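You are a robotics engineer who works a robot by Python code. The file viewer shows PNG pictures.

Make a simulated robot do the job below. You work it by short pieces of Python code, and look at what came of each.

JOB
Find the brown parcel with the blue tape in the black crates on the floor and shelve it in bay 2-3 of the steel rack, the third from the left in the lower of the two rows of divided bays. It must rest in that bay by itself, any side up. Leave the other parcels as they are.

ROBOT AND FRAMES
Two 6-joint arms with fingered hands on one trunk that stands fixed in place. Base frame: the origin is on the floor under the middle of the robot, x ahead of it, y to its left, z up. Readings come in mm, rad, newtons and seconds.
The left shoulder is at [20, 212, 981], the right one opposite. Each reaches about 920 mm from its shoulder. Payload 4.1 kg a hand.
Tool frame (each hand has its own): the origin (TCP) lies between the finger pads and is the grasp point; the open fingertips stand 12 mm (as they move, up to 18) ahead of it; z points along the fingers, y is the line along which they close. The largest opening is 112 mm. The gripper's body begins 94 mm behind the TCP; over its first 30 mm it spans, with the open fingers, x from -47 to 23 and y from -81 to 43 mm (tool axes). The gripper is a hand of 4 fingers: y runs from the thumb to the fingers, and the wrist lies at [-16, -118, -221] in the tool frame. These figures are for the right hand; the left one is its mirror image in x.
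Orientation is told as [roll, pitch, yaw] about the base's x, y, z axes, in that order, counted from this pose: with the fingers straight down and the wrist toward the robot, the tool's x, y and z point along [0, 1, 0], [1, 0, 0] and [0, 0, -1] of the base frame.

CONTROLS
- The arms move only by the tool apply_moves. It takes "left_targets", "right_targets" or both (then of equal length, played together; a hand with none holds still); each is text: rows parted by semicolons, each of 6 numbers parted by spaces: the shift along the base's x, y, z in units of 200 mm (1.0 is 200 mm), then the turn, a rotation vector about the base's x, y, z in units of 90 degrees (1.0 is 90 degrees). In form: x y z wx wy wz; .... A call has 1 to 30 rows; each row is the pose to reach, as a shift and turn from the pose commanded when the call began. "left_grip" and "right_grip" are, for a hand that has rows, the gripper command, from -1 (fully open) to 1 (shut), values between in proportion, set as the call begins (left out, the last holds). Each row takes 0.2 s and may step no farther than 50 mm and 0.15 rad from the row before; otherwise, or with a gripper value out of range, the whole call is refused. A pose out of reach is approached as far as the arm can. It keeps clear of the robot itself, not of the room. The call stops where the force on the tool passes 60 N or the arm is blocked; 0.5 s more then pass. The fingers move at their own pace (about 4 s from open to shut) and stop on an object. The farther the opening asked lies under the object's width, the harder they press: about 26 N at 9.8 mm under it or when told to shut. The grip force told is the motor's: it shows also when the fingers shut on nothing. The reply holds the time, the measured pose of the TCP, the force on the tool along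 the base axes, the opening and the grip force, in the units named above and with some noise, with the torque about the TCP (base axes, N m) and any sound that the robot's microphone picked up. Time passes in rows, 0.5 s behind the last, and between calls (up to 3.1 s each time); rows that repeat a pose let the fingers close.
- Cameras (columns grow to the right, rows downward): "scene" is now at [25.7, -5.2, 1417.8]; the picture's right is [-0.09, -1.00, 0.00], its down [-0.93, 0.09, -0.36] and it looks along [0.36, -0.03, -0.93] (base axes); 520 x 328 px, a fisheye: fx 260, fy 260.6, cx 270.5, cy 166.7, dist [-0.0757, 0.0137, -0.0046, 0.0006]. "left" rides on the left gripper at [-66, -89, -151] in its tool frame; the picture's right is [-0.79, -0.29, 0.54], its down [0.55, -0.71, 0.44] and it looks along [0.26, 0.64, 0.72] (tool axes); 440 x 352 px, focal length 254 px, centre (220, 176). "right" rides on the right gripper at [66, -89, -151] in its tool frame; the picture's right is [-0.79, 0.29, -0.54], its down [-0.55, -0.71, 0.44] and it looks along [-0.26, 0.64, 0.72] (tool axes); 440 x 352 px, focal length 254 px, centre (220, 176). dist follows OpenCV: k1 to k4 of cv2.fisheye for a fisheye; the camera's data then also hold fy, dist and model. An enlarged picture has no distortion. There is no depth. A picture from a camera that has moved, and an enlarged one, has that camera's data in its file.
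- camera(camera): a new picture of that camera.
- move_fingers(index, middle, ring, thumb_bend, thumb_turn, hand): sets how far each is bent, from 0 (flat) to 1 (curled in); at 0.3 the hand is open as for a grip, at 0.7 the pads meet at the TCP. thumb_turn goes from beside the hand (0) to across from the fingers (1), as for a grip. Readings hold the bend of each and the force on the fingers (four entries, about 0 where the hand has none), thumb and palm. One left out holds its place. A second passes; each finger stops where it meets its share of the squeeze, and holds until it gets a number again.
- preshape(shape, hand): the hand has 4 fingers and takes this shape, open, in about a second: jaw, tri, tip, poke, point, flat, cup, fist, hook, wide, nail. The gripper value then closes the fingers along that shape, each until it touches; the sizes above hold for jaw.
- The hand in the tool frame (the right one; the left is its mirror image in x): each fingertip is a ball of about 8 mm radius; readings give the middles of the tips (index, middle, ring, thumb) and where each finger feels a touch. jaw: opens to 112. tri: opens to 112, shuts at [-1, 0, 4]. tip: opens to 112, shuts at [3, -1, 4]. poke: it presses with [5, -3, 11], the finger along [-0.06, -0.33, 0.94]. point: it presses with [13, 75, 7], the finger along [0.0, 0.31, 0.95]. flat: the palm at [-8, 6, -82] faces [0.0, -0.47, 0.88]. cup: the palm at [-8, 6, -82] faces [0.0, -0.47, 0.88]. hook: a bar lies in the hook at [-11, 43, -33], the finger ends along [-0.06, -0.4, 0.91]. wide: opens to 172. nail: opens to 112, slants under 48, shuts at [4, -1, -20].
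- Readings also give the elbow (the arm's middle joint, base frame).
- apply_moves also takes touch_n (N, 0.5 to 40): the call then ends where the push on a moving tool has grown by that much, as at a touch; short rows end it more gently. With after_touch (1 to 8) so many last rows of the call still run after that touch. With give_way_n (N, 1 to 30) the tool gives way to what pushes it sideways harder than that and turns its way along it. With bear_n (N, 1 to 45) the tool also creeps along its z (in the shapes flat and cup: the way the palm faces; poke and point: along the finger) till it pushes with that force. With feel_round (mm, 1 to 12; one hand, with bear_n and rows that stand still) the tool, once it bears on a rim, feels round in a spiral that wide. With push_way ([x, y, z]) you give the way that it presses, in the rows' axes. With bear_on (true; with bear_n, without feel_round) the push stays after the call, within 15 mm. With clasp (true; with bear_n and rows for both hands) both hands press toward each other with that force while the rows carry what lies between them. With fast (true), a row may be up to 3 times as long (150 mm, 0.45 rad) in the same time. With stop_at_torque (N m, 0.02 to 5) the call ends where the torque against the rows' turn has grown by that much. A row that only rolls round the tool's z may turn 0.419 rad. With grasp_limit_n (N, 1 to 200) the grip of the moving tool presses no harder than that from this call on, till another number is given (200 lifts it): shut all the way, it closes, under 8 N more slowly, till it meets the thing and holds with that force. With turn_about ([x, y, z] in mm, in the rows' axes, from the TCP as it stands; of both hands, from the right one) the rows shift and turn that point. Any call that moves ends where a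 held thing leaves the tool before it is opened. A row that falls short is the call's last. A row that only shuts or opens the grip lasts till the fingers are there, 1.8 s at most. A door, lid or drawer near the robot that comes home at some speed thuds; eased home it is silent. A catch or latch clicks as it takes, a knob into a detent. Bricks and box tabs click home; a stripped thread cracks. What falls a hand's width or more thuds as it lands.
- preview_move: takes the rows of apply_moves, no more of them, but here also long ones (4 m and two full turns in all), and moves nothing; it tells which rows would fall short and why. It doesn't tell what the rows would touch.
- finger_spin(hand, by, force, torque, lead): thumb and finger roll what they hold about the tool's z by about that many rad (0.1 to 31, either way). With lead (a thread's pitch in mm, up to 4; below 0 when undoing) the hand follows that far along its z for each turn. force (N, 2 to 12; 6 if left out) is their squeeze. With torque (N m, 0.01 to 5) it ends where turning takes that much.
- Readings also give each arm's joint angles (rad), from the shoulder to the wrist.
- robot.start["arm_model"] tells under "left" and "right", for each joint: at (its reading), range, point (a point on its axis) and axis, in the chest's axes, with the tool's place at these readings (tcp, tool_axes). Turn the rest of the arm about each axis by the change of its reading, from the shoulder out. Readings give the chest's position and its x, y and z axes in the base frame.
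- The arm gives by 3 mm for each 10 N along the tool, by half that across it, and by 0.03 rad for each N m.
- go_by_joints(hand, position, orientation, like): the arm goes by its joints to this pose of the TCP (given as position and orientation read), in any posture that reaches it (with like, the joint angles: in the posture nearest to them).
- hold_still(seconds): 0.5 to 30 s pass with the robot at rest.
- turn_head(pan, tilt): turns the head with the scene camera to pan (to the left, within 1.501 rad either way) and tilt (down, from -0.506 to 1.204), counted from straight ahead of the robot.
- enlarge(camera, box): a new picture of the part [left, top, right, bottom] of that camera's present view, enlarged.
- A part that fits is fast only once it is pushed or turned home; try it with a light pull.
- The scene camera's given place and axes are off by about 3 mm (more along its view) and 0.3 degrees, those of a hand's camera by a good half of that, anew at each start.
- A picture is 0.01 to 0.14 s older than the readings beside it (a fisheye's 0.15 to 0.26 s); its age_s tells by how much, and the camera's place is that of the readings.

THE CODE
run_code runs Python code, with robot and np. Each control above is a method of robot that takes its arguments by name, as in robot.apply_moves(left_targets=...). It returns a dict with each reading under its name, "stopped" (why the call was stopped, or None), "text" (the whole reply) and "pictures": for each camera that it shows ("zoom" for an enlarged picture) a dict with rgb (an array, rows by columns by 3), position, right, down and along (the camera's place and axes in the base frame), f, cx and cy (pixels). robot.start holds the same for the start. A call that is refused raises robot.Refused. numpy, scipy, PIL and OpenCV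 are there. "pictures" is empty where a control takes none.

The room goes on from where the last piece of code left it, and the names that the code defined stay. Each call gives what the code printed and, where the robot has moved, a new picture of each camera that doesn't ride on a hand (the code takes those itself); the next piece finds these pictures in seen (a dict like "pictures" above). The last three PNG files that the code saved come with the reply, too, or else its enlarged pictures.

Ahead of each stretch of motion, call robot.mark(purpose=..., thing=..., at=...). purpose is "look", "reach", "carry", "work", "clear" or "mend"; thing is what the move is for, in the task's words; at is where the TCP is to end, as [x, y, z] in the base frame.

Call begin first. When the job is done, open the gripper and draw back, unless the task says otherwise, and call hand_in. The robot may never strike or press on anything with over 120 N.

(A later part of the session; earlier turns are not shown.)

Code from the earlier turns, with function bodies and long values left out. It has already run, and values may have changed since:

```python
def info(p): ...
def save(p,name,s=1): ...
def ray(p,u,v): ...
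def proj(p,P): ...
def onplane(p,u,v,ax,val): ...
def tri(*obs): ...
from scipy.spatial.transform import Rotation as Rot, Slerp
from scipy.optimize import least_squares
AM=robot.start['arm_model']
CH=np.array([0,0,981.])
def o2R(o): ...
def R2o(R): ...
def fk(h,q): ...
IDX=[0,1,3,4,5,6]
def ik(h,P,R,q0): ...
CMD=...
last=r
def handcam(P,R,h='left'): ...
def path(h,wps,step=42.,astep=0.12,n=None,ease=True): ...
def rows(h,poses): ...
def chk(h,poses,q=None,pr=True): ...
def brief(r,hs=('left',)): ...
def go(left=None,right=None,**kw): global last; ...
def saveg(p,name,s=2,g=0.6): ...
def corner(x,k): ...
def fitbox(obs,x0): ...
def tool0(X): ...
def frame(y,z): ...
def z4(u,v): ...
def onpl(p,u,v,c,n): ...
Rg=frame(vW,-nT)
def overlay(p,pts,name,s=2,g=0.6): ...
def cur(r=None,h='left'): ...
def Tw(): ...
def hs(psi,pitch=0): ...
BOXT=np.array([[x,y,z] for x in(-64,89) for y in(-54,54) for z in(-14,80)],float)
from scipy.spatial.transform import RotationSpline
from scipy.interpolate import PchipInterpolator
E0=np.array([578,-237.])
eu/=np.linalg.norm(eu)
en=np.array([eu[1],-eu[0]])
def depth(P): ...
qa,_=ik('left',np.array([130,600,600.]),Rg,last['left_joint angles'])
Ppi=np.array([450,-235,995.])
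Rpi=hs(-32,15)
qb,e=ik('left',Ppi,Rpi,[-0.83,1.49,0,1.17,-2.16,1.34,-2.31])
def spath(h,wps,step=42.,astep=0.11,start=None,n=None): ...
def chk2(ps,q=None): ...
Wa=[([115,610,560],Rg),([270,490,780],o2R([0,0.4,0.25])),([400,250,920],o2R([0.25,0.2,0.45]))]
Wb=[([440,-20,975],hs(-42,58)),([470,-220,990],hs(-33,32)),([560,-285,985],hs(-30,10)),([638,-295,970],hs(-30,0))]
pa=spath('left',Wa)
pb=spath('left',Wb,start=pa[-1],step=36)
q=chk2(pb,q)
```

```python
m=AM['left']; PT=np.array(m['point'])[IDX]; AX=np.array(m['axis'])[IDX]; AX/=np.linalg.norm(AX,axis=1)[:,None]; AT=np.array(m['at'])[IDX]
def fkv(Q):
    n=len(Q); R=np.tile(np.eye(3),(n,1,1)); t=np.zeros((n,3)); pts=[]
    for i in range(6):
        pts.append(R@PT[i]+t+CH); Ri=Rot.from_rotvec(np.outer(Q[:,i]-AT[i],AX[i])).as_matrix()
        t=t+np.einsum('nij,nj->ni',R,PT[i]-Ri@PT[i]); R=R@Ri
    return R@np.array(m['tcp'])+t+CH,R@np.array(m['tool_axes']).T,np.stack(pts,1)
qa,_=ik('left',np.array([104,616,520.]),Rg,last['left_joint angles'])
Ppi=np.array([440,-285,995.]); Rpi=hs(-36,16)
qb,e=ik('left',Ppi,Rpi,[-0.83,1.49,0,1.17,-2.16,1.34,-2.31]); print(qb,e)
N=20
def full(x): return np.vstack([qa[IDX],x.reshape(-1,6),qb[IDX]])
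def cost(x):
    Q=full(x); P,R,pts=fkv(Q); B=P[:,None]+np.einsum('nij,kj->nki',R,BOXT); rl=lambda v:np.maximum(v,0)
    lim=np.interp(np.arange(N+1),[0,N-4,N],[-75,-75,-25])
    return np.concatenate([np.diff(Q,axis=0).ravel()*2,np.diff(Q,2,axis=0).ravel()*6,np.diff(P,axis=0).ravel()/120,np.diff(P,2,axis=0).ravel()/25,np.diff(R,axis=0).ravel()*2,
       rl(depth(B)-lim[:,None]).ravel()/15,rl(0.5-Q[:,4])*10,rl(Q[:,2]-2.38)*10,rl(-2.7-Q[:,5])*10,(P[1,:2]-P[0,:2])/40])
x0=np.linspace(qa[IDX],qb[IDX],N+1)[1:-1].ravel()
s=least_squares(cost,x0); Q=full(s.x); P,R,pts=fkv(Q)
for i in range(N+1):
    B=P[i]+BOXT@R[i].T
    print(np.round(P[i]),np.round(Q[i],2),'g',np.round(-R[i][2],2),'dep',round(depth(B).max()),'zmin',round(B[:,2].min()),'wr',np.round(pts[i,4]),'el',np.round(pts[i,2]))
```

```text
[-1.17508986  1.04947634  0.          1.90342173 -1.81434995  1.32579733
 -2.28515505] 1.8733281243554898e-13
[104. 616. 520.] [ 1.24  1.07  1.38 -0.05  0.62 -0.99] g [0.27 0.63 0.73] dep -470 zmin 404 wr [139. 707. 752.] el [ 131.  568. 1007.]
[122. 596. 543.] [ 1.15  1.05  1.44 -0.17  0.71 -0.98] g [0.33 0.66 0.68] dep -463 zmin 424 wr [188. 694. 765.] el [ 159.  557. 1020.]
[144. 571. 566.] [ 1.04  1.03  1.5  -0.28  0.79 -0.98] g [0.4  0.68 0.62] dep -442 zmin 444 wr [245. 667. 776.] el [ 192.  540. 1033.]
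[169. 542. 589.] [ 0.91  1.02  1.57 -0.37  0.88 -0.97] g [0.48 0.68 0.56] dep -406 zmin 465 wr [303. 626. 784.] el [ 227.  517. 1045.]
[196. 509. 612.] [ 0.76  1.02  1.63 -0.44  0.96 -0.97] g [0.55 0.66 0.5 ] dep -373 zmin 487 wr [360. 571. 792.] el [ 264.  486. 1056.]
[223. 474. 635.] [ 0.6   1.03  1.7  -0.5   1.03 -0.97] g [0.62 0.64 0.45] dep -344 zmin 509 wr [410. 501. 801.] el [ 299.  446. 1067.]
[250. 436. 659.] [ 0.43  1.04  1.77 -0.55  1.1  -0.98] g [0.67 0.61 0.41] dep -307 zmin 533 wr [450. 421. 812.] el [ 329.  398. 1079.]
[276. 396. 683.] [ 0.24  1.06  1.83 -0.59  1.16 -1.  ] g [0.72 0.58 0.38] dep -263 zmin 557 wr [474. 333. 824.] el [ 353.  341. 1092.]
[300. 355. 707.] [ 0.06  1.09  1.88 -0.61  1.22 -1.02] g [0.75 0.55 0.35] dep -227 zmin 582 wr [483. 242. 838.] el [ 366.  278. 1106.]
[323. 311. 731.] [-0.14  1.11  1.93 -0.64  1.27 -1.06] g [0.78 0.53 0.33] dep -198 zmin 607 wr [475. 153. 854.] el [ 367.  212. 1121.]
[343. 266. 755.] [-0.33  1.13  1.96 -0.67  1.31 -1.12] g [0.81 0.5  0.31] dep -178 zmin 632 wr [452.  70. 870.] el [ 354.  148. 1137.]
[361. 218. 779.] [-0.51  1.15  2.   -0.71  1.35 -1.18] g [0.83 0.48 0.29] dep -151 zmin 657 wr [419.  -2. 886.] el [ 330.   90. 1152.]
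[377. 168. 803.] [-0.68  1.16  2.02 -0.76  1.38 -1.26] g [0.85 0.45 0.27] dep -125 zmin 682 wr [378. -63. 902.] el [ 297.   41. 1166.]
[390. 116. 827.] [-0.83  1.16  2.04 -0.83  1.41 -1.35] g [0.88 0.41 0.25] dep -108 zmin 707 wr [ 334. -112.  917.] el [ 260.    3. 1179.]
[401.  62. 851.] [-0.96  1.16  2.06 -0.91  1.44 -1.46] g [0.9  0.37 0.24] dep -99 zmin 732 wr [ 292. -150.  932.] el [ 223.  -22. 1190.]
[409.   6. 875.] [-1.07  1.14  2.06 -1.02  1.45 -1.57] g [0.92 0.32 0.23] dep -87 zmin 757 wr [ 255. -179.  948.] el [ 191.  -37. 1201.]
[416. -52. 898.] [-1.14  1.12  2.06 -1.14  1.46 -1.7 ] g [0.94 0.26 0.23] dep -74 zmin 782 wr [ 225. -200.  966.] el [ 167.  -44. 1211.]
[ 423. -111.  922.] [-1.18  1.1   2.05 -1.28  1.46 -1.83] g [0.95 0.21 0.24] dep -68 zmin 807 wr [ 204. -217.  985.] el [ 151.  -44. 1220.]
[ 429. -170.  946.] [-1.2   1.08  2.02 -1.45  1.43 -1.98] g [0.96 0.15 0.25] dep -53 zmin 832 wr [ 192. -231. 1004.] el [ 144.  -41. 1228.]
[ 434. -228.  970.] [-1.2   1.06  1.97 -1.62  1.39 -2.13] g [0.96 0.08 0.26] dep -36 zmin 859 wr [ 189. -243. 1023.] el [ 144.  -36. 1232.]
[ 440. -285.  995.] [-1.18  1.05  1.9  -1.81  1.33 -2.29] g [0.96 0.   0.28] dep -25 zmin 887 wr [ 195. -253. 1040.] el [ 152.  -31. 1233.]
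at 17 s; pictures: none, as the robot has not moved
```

```python
SD=(np.array([588,-169.])-E0)@eu
HP=np.vstack([BOXT,[[-12,75,4],[35,75,0],[-20,45,-90],[50,45,-90],[0,-72,2],[12,54,80],[12,54,-14]]])
def rackd(B):
    d=depth(B); s_=(B[...,:2]-E0)@eu-SD; z=B[...,2]
    def sd(a,b): return np.hypot(np.maximum(a,0),np.maximum(b,0))+np.minimum(np.maximum(a,b),0)
    return sd(-d,-s_),sd(-d,z-862),sd(-d,1190-z)
def segd(X,a,b):
    a=np.array(a,float);b=np.array(b,float); t=np.clip((X-a)@(b-a)/((b-a)@(b-a)),0,1); return np.linalg.norm(X-a-t[...,None]*(b-a),axis=-1)
Pf=np.array([636,-315,985.]); Rf=hs(-35,2)
qb,e=ik('left',Pf,Rf,[-0.83,1.49,0,1.17,-2.16,1.34,-2.31]); print(qb,e)
N=24
def body(P,R,pts):
    W=pts[:,4]; a=(pts[:,4]-pts[:,5]); K=W+a/np.linalg.norm(a,axis=1)[:,None]*90; X=np.stack([W,K],1)
    return np.minimum(np.minimum(segd(X,[20,-212,981],[20,212,981]),segd(X,[40,0,300],[40,0,900])-40),segd(X,[20,-212,981],[0,-300,1340]))
def cost(x):
    Q=full(x); P,R,pts=fkv(Q); B=P[:,None]+np.einsum('nij,kj->nki',R,HP); rl=lambda v:np.maximum(v,0); dl,db,dt=rackd(B)
    cb=np.interp(np.arange(N+1),[0,N-4,N],[60,55,30]); cl=np.interp(np.arange(N+1),[0,N-4,N],[65,65,55])
    return np.concatenate([np.diff(Q,axis=0).ravel()*2,np.diff(Q,2,axis=0).ravel()*6,np.diff(P,axis=0).ravel()/120,np.diff(P,2,axis=0).ravel()/30,np.diff(R,axis=0).ravel()*2,
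       rl(cl[:,None]-dl).ravel()/8,rl(cb[:,None]-db).ravel()/8,rl(200-body(P,R,pts)).ravel()/10,rl(0.5-Q[:,4])*10,rl(Q[:,2]-2.38)*10,rl(-2.7-Q[:,5])*10,(P[1,:2]-P[0,:2])/40,R[:,2,0]*0.35])
s=least_squares(cost,np.linspace(qa[IDX],qb[IDX],N+1)[1:-1].ravel()); Q=full(s.x); P,R,pts=fkv(Q); bd=body(P,R,pts)
for i in range(N+1):
    B=P[i]+HP@R[i].T
    print(np.round(P[i]),np.round(Q[i],2),'g',np.round(-R[i][2],2),'clr',[round(v.min()) for v in rackd(B)],'body',round(bd[i].min()),'wr',np.round(pts[i,4]),'el',np.round(pts[i,2]))
PO,RO=P,R
Sb=robot.enlarge(camera='scene',box=[165,135,365,265])['pictures']['zoom']
robot.mark(purpose='look',thing='bay 2-3',at=last['left_position'])
last=robot.turn_head(pan=-0.4,tilt=0.75); brief(last)
S2=robot.camera(camera='scene')['pictures']['scene']; save(S2,'s2.png',3)
```

```text
[-0.84289207  1.41079854  0.          1.20132912 -2.17914973  1.23275358
 -2.36896577] 5.049712633164541e-13
[104. 616. 520.] [ 1.24  1.07  1.38 -0.05  0.62 -0.99] g [0.27 0.63 0.73] clr [447, 447, 770] body 552 wr [139. 707. 752.] el [ 131.  568. 1007.]
[125. 597. 545.] [ 1.15  1.04  1.44 -0.17  0.7  -0.93] g [0.32 0.67 0.67] clr [420, 420, 739] body 554 wr [189. 694. 768.] el [ 159.  557. 1023.]
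[153. 570. 570.] [ 1.03  1.02  1.5  -0.27  0.78 -0.87] g [0.37 0.71 0.6 ] clr [388, 388, 706] body 547 wr [248. 667. 781.] el [ 193.  539. 1037.]
[184. 537. 595.] [ 0.89  1.    1.56 -0.36  0.86 -0.81] g [0.42 0.73 0.54] clr [347, 347, 672] body 539 wr [312. 624. 793.] el [ 230.  513. 1051.]
[217. 499. 621.] [ 0.73  1.    1.62 -0.42  0.94 -0.75] g [0.47 0.75 0.47] clr [307, 307, 639] body 530 wr [374. 566. 806.] el [ 268.  479. 1065.]
[249. 457. 647.] [ 0.55  1.01  1.68 -0.47  1.02 -0.7 ] g [0.5  0.77 0.4 ] clr [271, 271, 608] body 522 wr [429. 492. 819.] el [ 304.  435. 1078.]
[279. 412. 674.] [ 0.37  1.03  1.72 -0.51  1.1  -0.66] g [0.52 0.78 0.34] clr [242, 242, 571] body 515 wr [473. 406. 834.] el [ 335.  381. 1092.]
[306. 364. 701.] [ 0.17  1.05  1.75 -0.53  1.18 -0.63] g [0.54 0.79 0.29] clr [220, 220, 529] body 509 wr [502. 311. 850.] el [ 356.  319. 1105.]
[330. 313. 729.] [-0.03  1.08  1.77 -0.55  1.25 -0.62] g [0.54 0.81 0.24] clr [204, 204, 486] body 479 wr [513. 212. 868.] el [ 365.  252. 1119.]
[349. 261. 757.] [-0.23  1.11  1.78 -0.56  1.33 -0.63] g [0.54 0.82 0.18] clr [169, 169, 444] body 440 wr [507. 114. 886.] el [ 361.  182. 1132.]
[364. 208. 784.] [-0.42  1.15  1.77 -0.59  1.4  -0.65] g [0.54 0.83 0.13] clr [143, 143, 406] body 404 wr [484.  21. 903.] el [ 343.  116. 1143.]
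[376. 154. 812.] [-0.61  1.18  1.75 -0.62  1.47 -0.7 ] g [0.54 0.84 0.07] clr [127, 127, 372] body 373 wr [448. -63. 918.] el [ 314.   56. 1152.]
[384.  98. 839.] [-0.78  1.22  1.73 -0.66  1.53 -0.76] g [0.55 0.84 0.01] clr [103, 103, 342] body 348 wr [ 403. -135.  931.] el [ 277.    6. 1157.]
[389.  42. 865.] [-0.93  1.25  1.7  -0.72  1.59 -0.85] g [ 0.57  0.82 -0.05] clr [82, 82, 312] body 332 wr [ 354. -195.  941.] el [ 238.  -34. 1160.]
[393. -13. 890.] [-1.05  1.28  1.67 -0.81  1.65 -0.95] g [ 0.6   0.8  -0.12] clr [71, 76, 273] body 282 wr [ 306. -242.  949.] el [ 201.  -63. 1159.]
[396. -68. 914.] [-1.15  1.3   1.63 -0.91  1.69 -1.07] g [ 0.64  0.75 -0.17] clr [65, 82, 238] body 244 wr [ 263. -278.  955.] el [ 170.  -82. 1157.]
[ 401. -121.  937.] [-1.22  1.32  1.59 -1.03  1.71 -1.2 ] g [ 0.69  0.7  -0.21] clr [65, 86, 206] body 220 wr [ 230. -304.  961.] el [ 148.  -94. 1153.]
[ 410. -170.  957.] [-1.25  1.34  1.55 -1.17  1.72 -1.34] g [ 0.74  0.63 -0.24] clr [70, 72, 177] body 208 wr [ 211. -323.  966.] el [ 137. -101. 1149.]
[ 424. -215.  975.] [-1.26  1.35  1.5  -1.32  1.72 -1.49] g [ 0.79  0.55 -0.26] clr [72, 62, 151] body 202 wr [ 203. -336.  970.] el [ 135. -104. 1144.]
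[ 443. -253.  989.] [-1.23  1.37  1.46 -1.48  1.69 -1.65] g [ 0.85  0.46 -0.25] clr [65, 55, 127] body 200 wr [ 209. -343.  974.] el [ 143. -104. 1139.]
[ 470. -283.  999.] [-1.19  1.38  1.42 -1.63  1.64 -1.8 ] g [ 0.9   0.37 -0.23] clr [64, 55, 107] body 202 wr [ 227. -344.  977.] el [ 160. -100. 1133.]
[ 506. -301. 1002.] [-1.12  1.38  1.37 -1.77  1.56 -1.95] g [ 0.94  0.28 -0.18] clr [79, 56, 99] body 212 wr [ 258. -338.  980.] el [ 183.  -91. 1128.]
[ 547. -312. 1000.] [-1.03  1.39  1.32 -1.91  1.47 -2.09] g [ 0.97  0.19 -0.12] clr [76, 42, 107] body 229 wr [ 297. -326.  981.] el [ 211.  -78. 1120.]
[ 592. -316.  994.] [-0.94  1.4   1.27 -2.04  1.36 -2.23] g [ 0.99  0.1  -0.04] clr [77, 37, 124] body 254 wr [ 341. -308.  979.] el [ 240.  -62. 1111.]
[ 636. -315.  985.] [-0.84  1.41  1.2  -2.18  1.23 -2.37] g [ 1.   -0.    0.03] clr [56, 31, 141] body 287 wr [ 386. -285.  976.] el [ 268.  -42. 1099.]
t 18.7 stopped None
  left position [98.6, 617.1, 444.1]
  left orientation [-0.347, 0.677, 0.006]
  left force [0.2, 0.4, -4.7]
  left ft_torque [-0.03, -0.1, 0.0]
  left gripper_width 111.5
  left grip_force 26.2
  left finger forces [13.0, 9.7, 7.0, 0.0, 27.1, 0.0]
  left joint angles [1.269, 1.279, 0.0, 1.152, -0.038, 0.639, -1.019]
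 > left_touch: [[-12.5, 59.5, -13.3], [10.4, 58.8, 3.9], [34.8, 58.1, -10.8], [0.0, -52.2, -11.8]]
at 19 s; pictures: scene, s2.png
```

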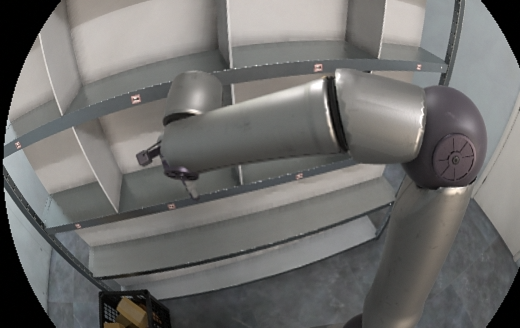

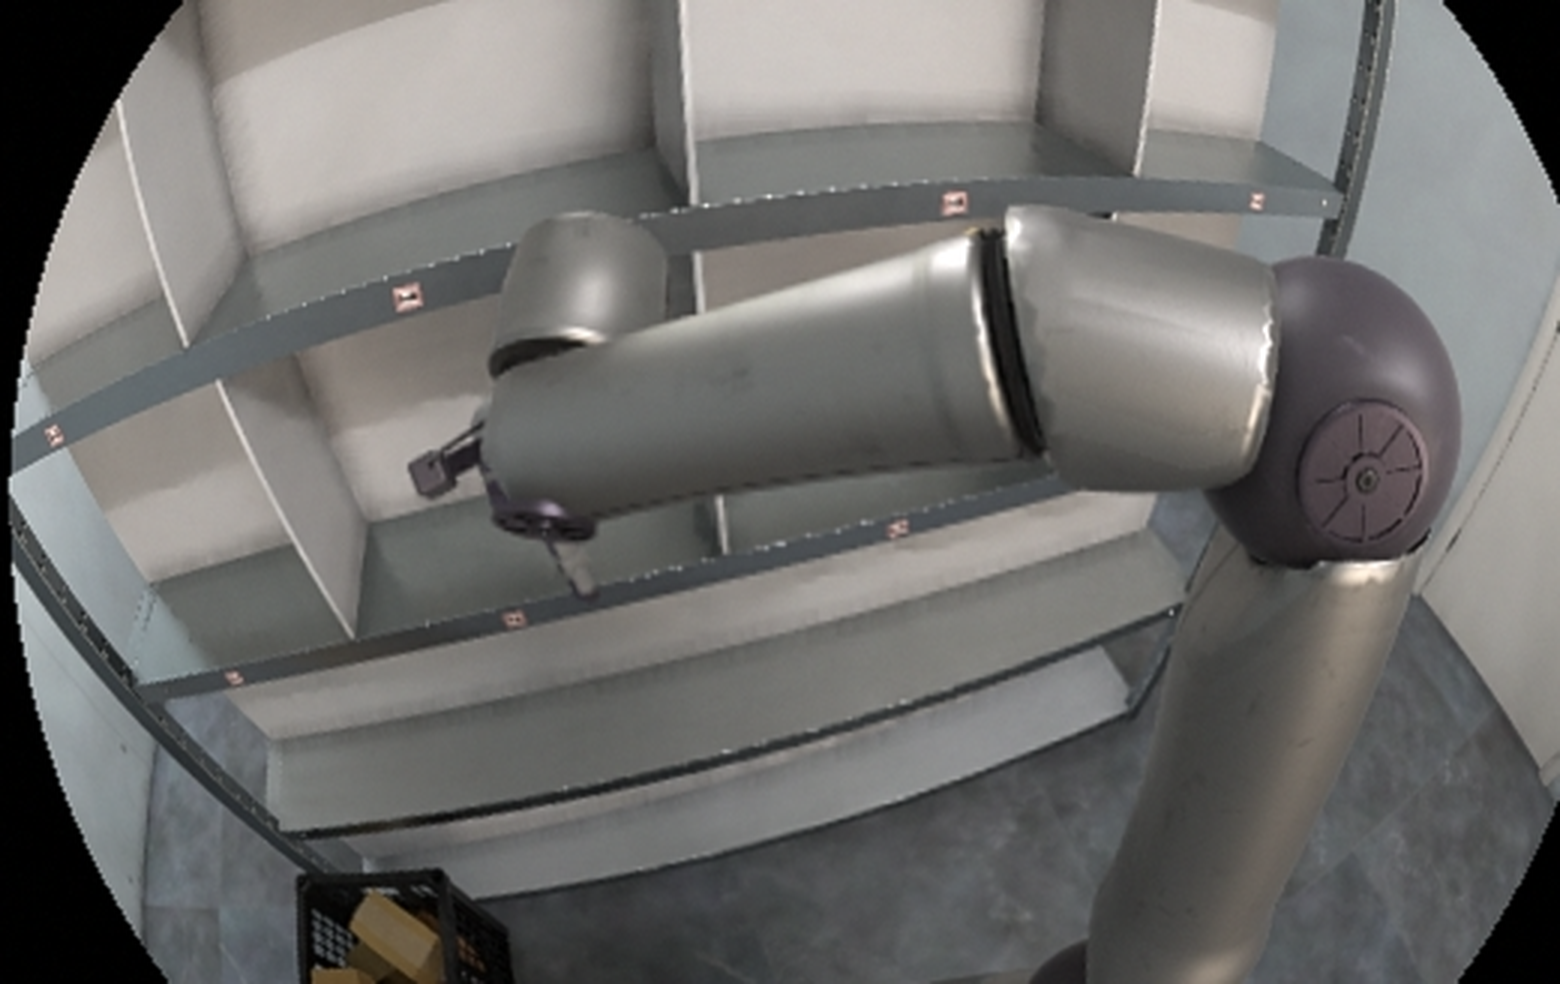

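```python
def wristpts(Q):
    n=len(Q); R=np.tile(np.eye(3),(n,1,1))
    for i in range(4): R=R@Rot.from_rotvec(np.outer(Q[:,i]-AT[i],AX[i])).as_matrix()
    W=fkv(Q)[2][:,4]; a6=R@AX[4]
    return np.stack([W+10*a6,W-75*a6],1)
def body2(X): return np.minimum(np.minimum(segd(X,[20,-212,981],[20,212,981]),segd(X,[40,0,300],[40,0,900])-40),segd(X,[20,-212,981],[0,-300,1340]))
def cost(x):
    Q=full(x); P,R,pts=fkv(Q); B=P[:,None]+np.einsum('nij,kj->nki',R,HP); rl=lambda v:np.maximum(v,0); dl,db,dt=rackd(B); W=wristpts(Q)
    cb=np.interp(np.arange(N+1),[0,N-4,N],[60,55,30]); cl=np.interp(np.arange(N+1),[0,N-4,N],[65,65,55])
    return np.concatenate([np.diff(Q,axis=0).ravel()*2,np.diff(Q,2,axis=0).ravel()*6,np.diff(P,axis=0).ravel()/120,np.diff(P,2,axis=0).ravel()/30,np.diff(R,axis=0).ravel()*2,
       rl(cl[:,None]-dl).ravel()/8,rl(cb[:,None]-db).ravel()/8,rl(215-body2(W)).ravel()/10,rl(depth(W)+130).ravel()/8,rl(0.5-Q[:,4])*10,rl(Q[:,2]-2.38)*10,rl(-2.7-Q[:,5])*10,(P[1,:2]-P[0,:2])/40,R[:,2,0]*0.35])
s=least_squares(cost,s.x); Q=full(s.x); PO,RO,pts=fkv(Q); W=wristpts(Q)
for i in range(0,N+1,2):
    B=PO[i]+HP@RO[i].T
    print(i,np.round(PO[i]),np.round(Q[i],2),'g',np.round(-RO[i][2],2),'clr',[round(v.min()) for v in rackd(B)],'body',round(body2(W[i]).min()),'wdep',round(depth(W[i]).max()),'el',np.round(pts[i,2]))
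pa=spath('left',[(PO[i],RO[i]) for i in range(0,15)],step=42,astep=0.12)
pr=spath('right',[([290,-510,1170],CMD['right'][1])],n=16); pr=pr+[pr[-1]]*(len(pa)-len(pr))
print(len(pa)); chk('right',pr[:16:3])
print(robot.preview_move(left_targets=rows('left',pa),right_targets=rows('right',pr))['text'])
```

```text
0 [104. 616. 520.] [ 1.24  1.07  1.38 -0.05  0.62 -0.99] g [0.27 0.63 0.73] clr [447, 447, 770] body 553 wdep -438 el [ 131.  568. 1007.]
2 [141. 565. 561.] [ 1.04  1.04  1.52 -0.32  0.77 -0.81] g [0.37 0.73 0.57] clr [398, 398, 723] body 525 wdep -346 el [ 193.  540. 1029.]
4 [190. 489. 602.] [ 0.75  1.05  1.67 -0.5   0.92 -0.64] g [0.47 0.79 0.39] clr [335, 335, 676] body 492 wdep -250 el [ 271.  482. 1045.]
6 [238. 399. 646.] [ 0.38  1.12  1.8  -0.59  1.08 -0.51] g [0.54 0.81 0.22] clr [287, 287, 612] body 461 wdep -175 el [ 346.  379. 1058.]
8 [281. 303. 693.] [-0.04  1.22  1.85 -0.6   1.23 -0.45] g [0.56 0.83 0.07] clr [251, 251, 537] body 369 wdep -130 el [ 382.  231. 1073.]
10 [322. 201. 744.] [-0.45  1.32  1.8  -0.6   1.41 -0.48] g [ 0.54  0.84 -0.06] clr [185, 185, 460] body 302 wdep -142 el [ 353.   79. 1088.]
12 [355.  92. 797.] [-0.8   1.41  1.67 -0.65  1.6  -0.61] g [ 0.54  0.82 -0.18] clr [133, 133, 394] body 272 wdep -194 el [ 281.  -31. 1095.]
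14 [378. -21. 852.] [-1.05  1.48  1.53 -0.79  1.78 -0.82] g [ 0.57  0.77 -0.29] clr [85, 86, 312] body 249 wdep -261 el [ 207.  -93. 1091.]
16 [ 396. -129.  906.] [-1.19  1.52  1.39 -1.04  1.88 -1.1 ] g [ 0.64  0.67 -0.37] clr [65, 83, 239] body 219 wdep -318 el [ 158. -120. 1084.]
18 [ 419. -221.  956.] [-1.24  1.53  1.29 -1.34  1.88 -1.43] g [ 0.74  0.54 -0.4 ] clr [65, 56, 174] body 215 wdep -347 el [ 142. -127. 1082.]
20 [ 468. -282.  991.] [-1.18  1.5   1.26 -1.64  1.76 -1.76] g [ 0.87  0.36 -0.34] clr [65, 60, 114] body 234 wdep -329 el [ 163. -116. 1091.]
22 [ 547. -310. 1001.] [-1.03  1.45  1.24 -1.91  1.54 -2.08] g [ 0.97  0.18 -0.19] clr [73, 42, 102] body 286 wdep -268 el [ 211.  -87. 1100.]
24 [ 636. -315.  985.] [-0.84  1.41  1.2  -2.18  1.23 -2.37] g [ 1.   -0.    0.03] clr [56, 31, 141] body 368 wdep -186 el [ 268.  -42. 1099.]
30
[ 460.  -11. 1069.] [-0.74  0.29  1.94 -0.82  0.68  0.91] 0.0 elb [ 123. -243. 1339.] wr [ 353.  -63. 1291.]
[ 427. -109. 1089.] [-0.63  0.05  2.05 -0.7   0.7   0.67] 0.0 elb [  65. -308. 1340.] wr [ 320. -162. 1311.]
[ 389. -219. 1111.] [-0.45 -0.16  2.04 -0.49  0.8   0.28] 0.0 elb [-1.000e+00 -3.490e+02  1.328e+03] wr [ 282. -271. 1333.]
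[ 352. -328. 1133.] [-0.14 -0.27  1.87 -0.22  0.95 -0.21] 0.0 elb [ -43. -347. 1324.] wr [ 245. -380. 1355.]
[ 315. -437. 1155.] [ 0.31 -0.23  1.56  0.09  1.2  -0.74] 0.0 elb [ -26. -325. 1334.] wr [ 208. -490. 1377.]
[ 290. -510. 1170.] [ 0.61 -0.12  1.27  0.25  1.42 -1.  ] 0.0 elb [  14. -336. 1334.] wr [ 183. -562. 1392.]
every row is in reach
left fingertips at the last pose, as now bent (base frame): [[347.0, 19.0, 807.0], [367.0, 13.0, 797.0], [382.0, 2.0, 782.0], [401.0, -52.0, 899.0]]
right fingertips at the last pose, as now bent (base frame): [[346.0, -479.0, 1166.0], [354.0, -501.0, 1166.0], [361.0, -523.0, 1170.0], [229.0, -530.0, 1168.0]]
at 19 s; pictures: scene
```

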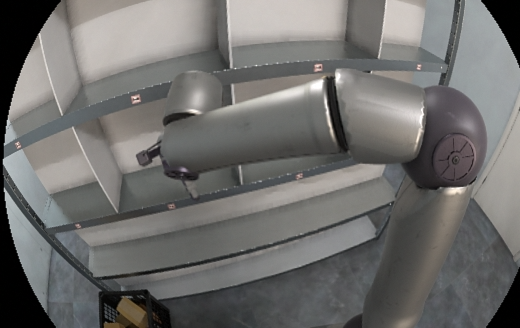

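```python
def cost2(x): return np.r_[cost(x),np.maximum(full(x)[:,4]-1.72,0)*15]
s=least_squares(cost2,s.x); Q=full(s.x); PO,RO,pts=fkv(Q); W=wristpts(Q)
for i in range(0,N+1,2):
    B=PO[i]+HP@RO[i].T
    print(i,np.round(PO[i]),np.round(Q[i],2),'g',np.round(-RO[i][2],2),'clr',[round(v.min()) for v in rackd(B)],'body',round(body2(W[i]).min()),round(body2(B).min()),'wdep',round(depth(W[i]).max()),'el',np.round(pts[i,2]))
pa=spath('left',[(PO[i],RO[i]) for i in range(0,15)],step=42,astep=0.122)
pr=spath('right',[([290,-510,1170],CMD['right'][1])],n=16); pr=pr+[pr[-1]]*(len(pa)-len(pr)); print(len(pa))
print(robot.preview_move(left_targets=rows('left',list(zip(PO,RO))),right_targets=rows('right',pr[:25]))['text'])
```

```text
0 [104. 616. 520.] [ 1.24  1.07  1.38 -0.05  0.62 -0.99] g [0.27 0.63 0.73] clr [447, 447, 770] body 553 489 wdep -438 el [ 131.  568. 1007.]
2 [146. 559. 569.] [ 1.03  1.    1.56 -0.27  0.74 -0.89] g [0.38 0.69 0.62] clr [394, 394, 709] body 517 432 wdep -348 el [ 190.  539. 1043.]
4 [201. 474. 618.] [ 0.73  0.98  1.74 -0.41  0.86 -0.79] g [0.5  0.71 0.5 ] clr [320, 320, 646] body 477 365 wdep -252 el [ 265.  479. 1074.]
6 [252. 375. 668.] [ 0.34  1.    1.88 -0.46  0.97 -0.71] g [0.58 0.71 0.4 ] clr [266, 266, 589] body 446 309 wdep -181 el [ 334.  374. 1104.]
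8 [294. 270. 720.] [-0.11  1.05  1.92 -0.46  1.09 -0.68] g [0.59 0.73 0.34] clr [233, 233, 515] body 372 246 wdep -131 el [ 360.  230. 1137.]
10 [329. 161. 772.] [-0.53  1.12  1.84 -0.45  1.25 -0.73] g [0.57 0.78 0.27] clr [175, 175, 436] body 310 207 wdep -140 el [ 323.   89. 1162.]
12 [358.  49. 825.] [-0.86  1.2   1.66 -0.5   1.44 -0.85] g [0.54 0.82 0.2 ] clr [127, 127, 366] body 296 199 wdep -184 el [ 255.   -9. 1170.]
14 [380. -61. 878.] [-1.09  1.28  1.44 -0.63  1.62 -1.05] g [0.53 0.84 0.11] clr [80, 80, 304] body 236 226 wdep -245 el [ 191.  -69. 1159.]
16 [ 404. -160.  932.] [-1.22  1.37  1.23 -0.86  1.71 -1.3 ] g [ 0.56  0.83 -0.01] clr [65, 84, 220] body 215 279 wdep -298 el [ 149. -103. 1137.]
18 [ 432. -241.  979.] [-1.26  1.43  1.12 -1.17  1.71 -1.58] g [ 0.66  0.74 -0.15] clr [78, 55, 145] body 215 320 wdep -332 el [ 133. -118. 1117.]
20 [ 477. -299. 1005.] [-1.21  1.46  1.13 -1.5   1.62 -1.86] g [ 0.83  0.52 -0.21] clr [65, 58, 94] body 233 378 wdep -323 el [ 153. -115. 1106.]
22 [ 552. -320. 1004.] [-1.05  1.44  1.17 -1.83  1.46 -2.12] g [ 0.96  0.26 -0.13] clr [83, 42, 100] body 286 468 wdep -264 el [ 205.  -89. 1103.]
24 [ 636. -315.  985.] [-0.84  1.41  1.2  -2.18  1.23 -2.37] g [ 1.   -0.    0.03] clr [56, 31, 141] body 368 553 wdep -186 el [ 268.  -42. 1099.]
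29
left hand would fall short: row 17, 18, 19, 20, 21, 22, 23, 24, 25 (row 17: joint 5 at its end (1 is at the shoulder); short by 52.0 mm and 5.585 rad; another posture of the arm reaches the last pose)
left fingertips at the last pose, as now bent (base frame): [[675.0, -261.0, 997.0], [676.0, -265.0, 974.0], [672.0, -262.0, 951.0], [604.0, -367.0, 985.0]]
right fingertips at the last pose, as now bent (base frame): [[346.0, -479.0, 1166.0], [354.0, -501.0, 1166.0], [361.0, -523.0, 1170.0], [229.0, -530.0, 1168.0]]
at 19 s; pictures: scene
```

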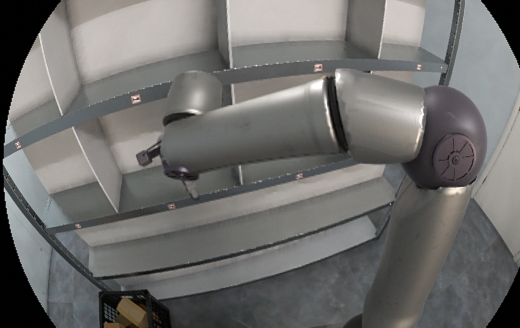

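```python
def rows(h,poses):
    P0,R0_=CMD[h]; out=[]; prev=np.zeros(3)
    for P,R in poses:
        w=Rot.from_matrix(R@R0_.T).as_rotvec(); n=np.linalg.norm(w)
        if n>1:
            w2=w*(n-2*np.pi)/n
            if np.linalg.norm(w2-prev)<np.linalg.norm(w-prev): w=w2
        prev=w; out.append(' '.join('%.5f'%v for v in np.r_[(P-P0)/200,w/(np.pi/2)]))
    return '; '.join(out)
print([round(Rot.from_matrix(R@CMD['left'][1].T).magnitude(),2) for R in RO])
print(robot.preview_move(left_targets=rows('left',list(zip(PO,RO))),right_targets=rows('right',pr[:25]))['text'])
print(robot.preview_move(left_targets=rows('left',pa),right_targets=rows('right',pr))['text'])
```

```text
[0.0, 0.18, 0.38, 0.59, 0.8, 1.01, 1.23, 1.45, 1.67, 1.88, 2.08, 2.27, 2.46, 2.64, 2.82, 3.0, 3.12, 2.95, 2.78, 2.6, 2.44, 2.28, 2.13, 1.98, 1.84]
every row is in reach
left fingertips at the last pose, as now bent (base frame): [[675.0, -261.0, 997.0], [676.0, -265.0, 974.0], [672.0, -262.0, 951.0], [604.0, -367.0, 985.0]]
right fingertips at the last pose, as now bent (base frame): [[346.0, -479.0, 1166.0], [354.0, -501.0, 1166.0], [361.0, -523.0, 1170.0], [229.0, -530.0, 1168.0]]
every row is in reach
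left fingertips at the last pose, as now bent (base frame): [[340.0, -39.0, 828.0], [359.0, -49.0, 818.0], [371.0, -64.0, 806.0], [412.0, -73.0, 929.0]]
right fingertips at the last pose, as now bent (base frame): [[346.0, -479.0, 1166.0], [354.0, -501.0, 1166.0], [361.0, -523.0, 1170.0], [229.0, -530.0, 1168.0]]
at 19 s; pictures: scene
```

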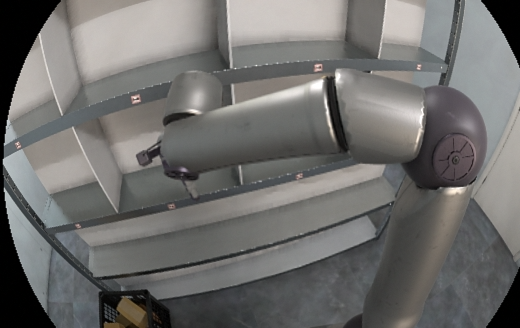

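```python
robot.mark(purpose='carry',thing='the brown parcel with the blue tape',at=[636,-315,950])
r=go(left=pa,right=pr)
print(r['left_fingertips'])
L6=robot.camera(camera='left')['pictures']['left']; overlay(L6,Tw(),'l6.png',2.5)
Z6=robot.enlarge(camera='scene',box=[150,100,370,320])['pictures']['zoom']
P_,R_=cur(); overlay(Z6,{str(i):P_+R_@b for i,b in enumerate(BOXT)},'z6.png',2.2,0.8)
R6=robot.camera(camera='right')['pictures']['right']; saveg(R6,'r6.png',2,0.8)
```

```text
t 25.1 stopped None
  left position [379.5, -61.3, 879.0]
  left orientation [-1.36, 0.999, 2.694]
  left force [-0.1, 0.2, -3.7]
  left ft_torque [-0.09, 0.12, -0.01]
  left gripper_width 110.5
  left grip_force 26.8
  left finger forces [11.1, 10.5, 7.9, 0.1, 26.2, 0.0]
  left joint angles [-1.089, 1.281, 0.0, 1.44, -0.63, 1.613, -1.054]
  right position [289.7, -510.7, 1169.6]
  right orientation [0.0, 0.001, 0.317]
  right force [-0.4, 0.7, -1.4]
  right ft_torque [0.0, 0.01, 0.02]
  right gripper_width 111.9
  right grip_force 0.1
  right finger forces [0.0, 0.1, 0.1, 0.1, 0.1, 0.1]
  right joint angles [0.613, -0.115, 0.0, 1.271, 0.253, 1.421, -1.004]
 > left_touch: [[-13.0, 60.2, -12.0], [11.1, 59.2, 3.4], [34.6, 58.5, -9.7], [0.6, -52.3, -11.8]]
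 > left joints allow a turn about the tool's z of: [0.524, -2.618]
 > right joints allow a turn about the tool's z of: [2.618, -0.698]
[[-11.8, 67.6, -0.3], [10.6, 65.1, 5.0], [34.9, 65.0, -0.2], [-0.7, -61.8, 3.1]]
at 25 s; pictures: scene, l6.png, z6.png, r6.png
```

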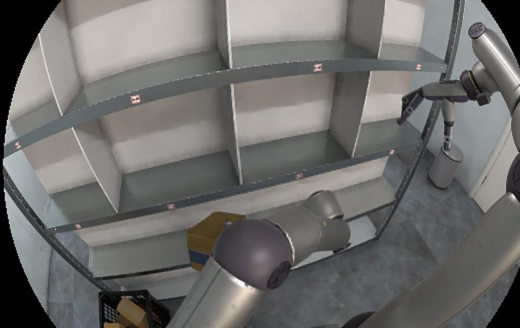

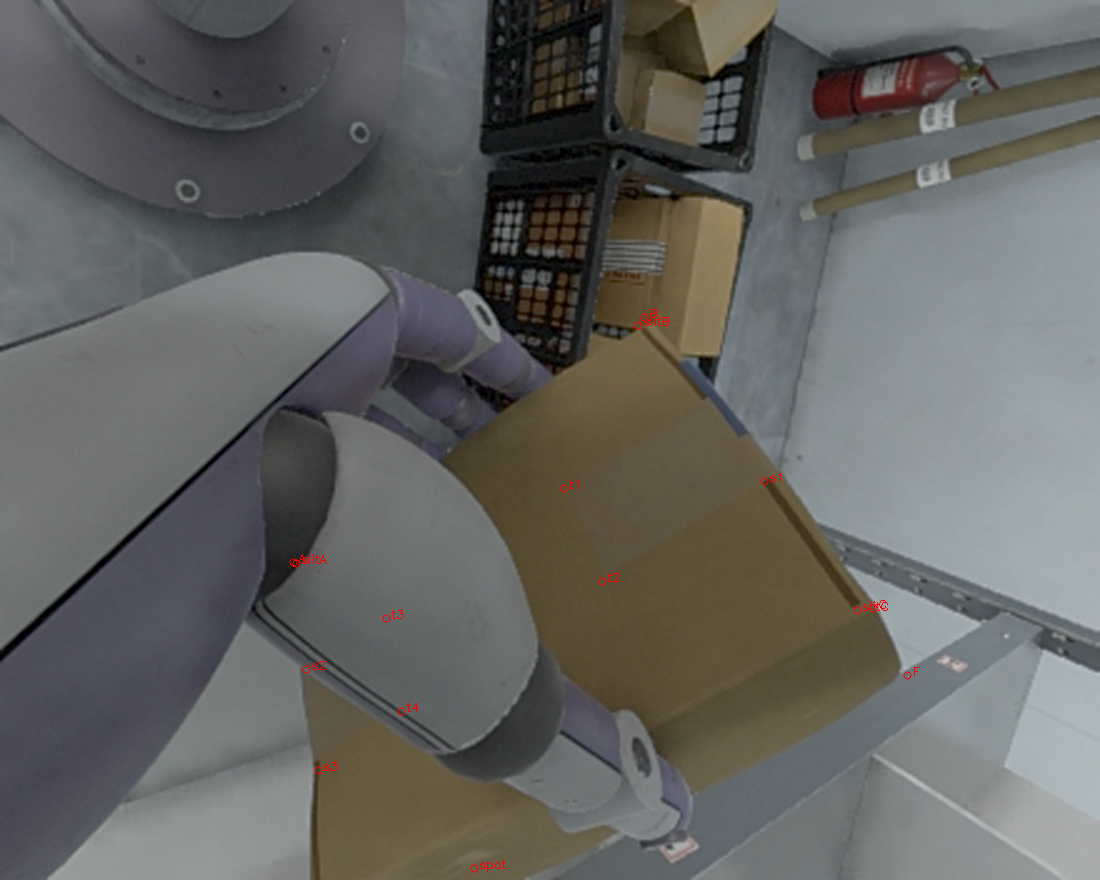

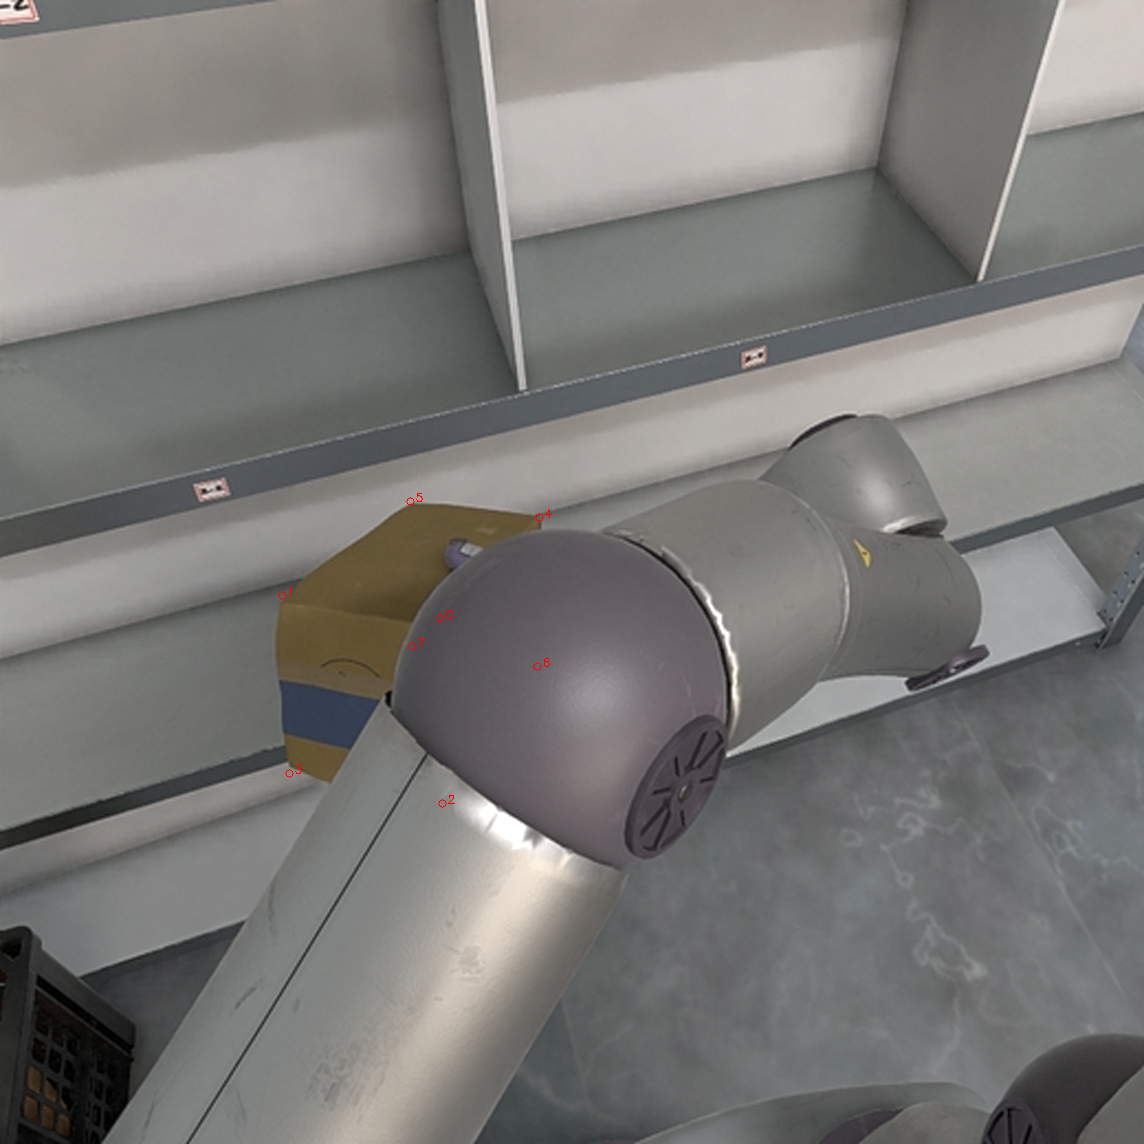

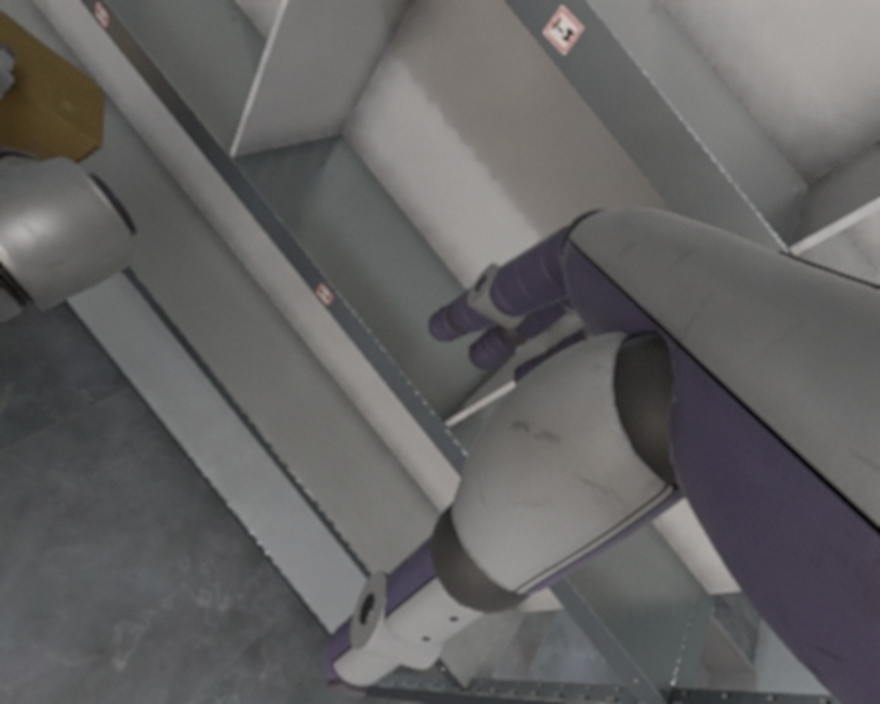

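```python
Z7=robot.enlarge(camera='scene',box=[280,158,320,194])['pictures']['zoom']; save(Z7,'z7.png',1)
ZR7=robot.enlarge(camera='right',box=[95,40,245,160])['pictures']['zoom']; saveg(ZR7,'zr7.png',2,0.8)
print('div23 foot',tri((Z6,522/2.2,390/2.2),(R6,232/2,156/2)))
print('div34 foot',tri((Z6,980/2.2,280/2.2),(R6,446/2,424/2)))
print('lab23',tri((Z6,754/2.2,357/2.2),(R6,324/2,294/2)))
print('back',onplane(R6,341/2,134/2,2,860),depth(onplane(R6,341/2,134/2,2,860)),depth(onplane(Z6,876/2.2,167/2.2,2,860)),depth(onplane(Z6,700/2.2,354/2.2,2,860)))
```

```text
div23 foot (array([ 591.4, -164.9,  855.1]), [1.0, 1.0])
div34 foot (array([ 557.7, -570.8,  859. ]), [0.6, 0.6])
lab23 (array([ 569.9, -358.7,  836.2]), [0.6, 0.6])
back [ 766.25537726 -184.07095842  860.        ] 183.66014747235104 185.83273778595762 -2.4682610464545918
at 25 s; pictures: z7.png, zr7.png
```

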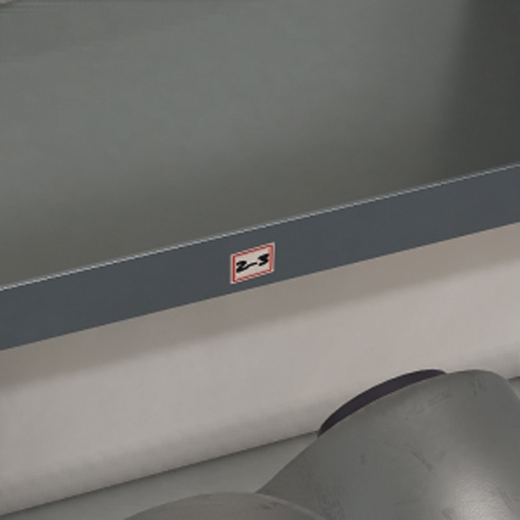

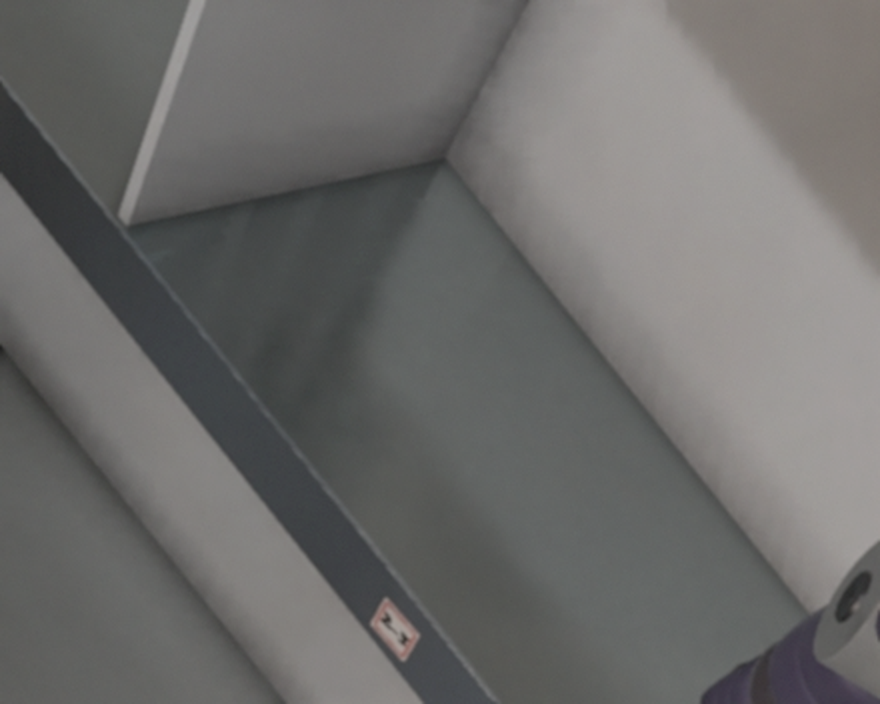

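```python
Rf=hs(-35,0); Pf=np.array([636,-315,968.])
pb=spath('left',[(PO[i],RO[i]) for i in range(15,24)]+[(Pf,Rf)],step=32,astep=0.10)
print(len(pb),[[round(v.min()) for v in rackd(P+HP@R.T)] for P,R in pb])
t=robot.preview_move(left_targets=rows('left',pb))['text']; print(t)
if t.startswith('every'):
    r=go(left=pb); print(r['left_fingertips'])
    L7=robot.camera(camera='left')['pictures']['left']; overlay(L7,Tw(),'l7.png',2.5)
    Z8=robot.enlarge(camera='scene',box=[225,80,345,200])['pictures']['zoom']
    P_,R_=cur(); BB={str(i):P_+R_@b for i,b in enumerate(BOXT)}; overlay(Z8,BB,'z8.png',2,0.8)
    R8=robot.enlarge(camera='right',box=[100,20,280,164])['pictures']['zoom']; overlay(R8,BB,'r8.png',2.5,0.8)
```

```text
22 [[78, 78, 298], [72, 75, 283], [65, 74, 262], [58, 78, 241], [65, 84, 220], [78, 77, 200], [77, 66, 180], [84, 59, 163], [78, 56, 147], [77, 54, 132], [67, 55, 119], [60, 55, 107], [62, 57, 97], [72, 59, 91], [86, 59, 89], [84, 55, 92], [83, 44, 99], [82, 40, 107], [82, 38, 118], [67, 31, 134], [60, 22, 150], [57, 17, 158]]
every row is in reach
left fingertips at the last pose, as now bent (base frame): [[675.0, -260.0, 980.0], [677.0, -265.0, 957.0], [673.0, -262.0, 934.0], [604.0, -367.0, 968.0]]
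t 30.0 stopped None
  left position [635.8, -315.7, 968.1]
  left orientation [-1.569, -0.001, 0.965]
  left force [-0.9, -0.1, -4.5]
  left ft_torque [0.04, 0.09, 0.01]
  left gripper_width 111.2
  left grip_force 25.7
  left finger forces [8.0, 8.7, 8.6, 0.1, 25.1, 0.0]
  left joint angles [-0.831, 1.459, 0.0, 1.176, -2.211, 1.264, -2.323]
 > left_touch: [[-12.3, 60.2, -10.3], [11.2, 59.0, 5.0], [34.7, 58.5, -9.8], [0.0, -53.1, -11.9]]
 > left joints allow a turn about the tool's z of: [0.873, -1.745]
[[-12.1, 67.1, 1.1], [11.2, 63.7, 4.4], [34.2, 63.7, 1.7], [0.4, -62.2, 2.9]]
at 30 s; pictures: scene, l7.png, z8.png, r8.png
```

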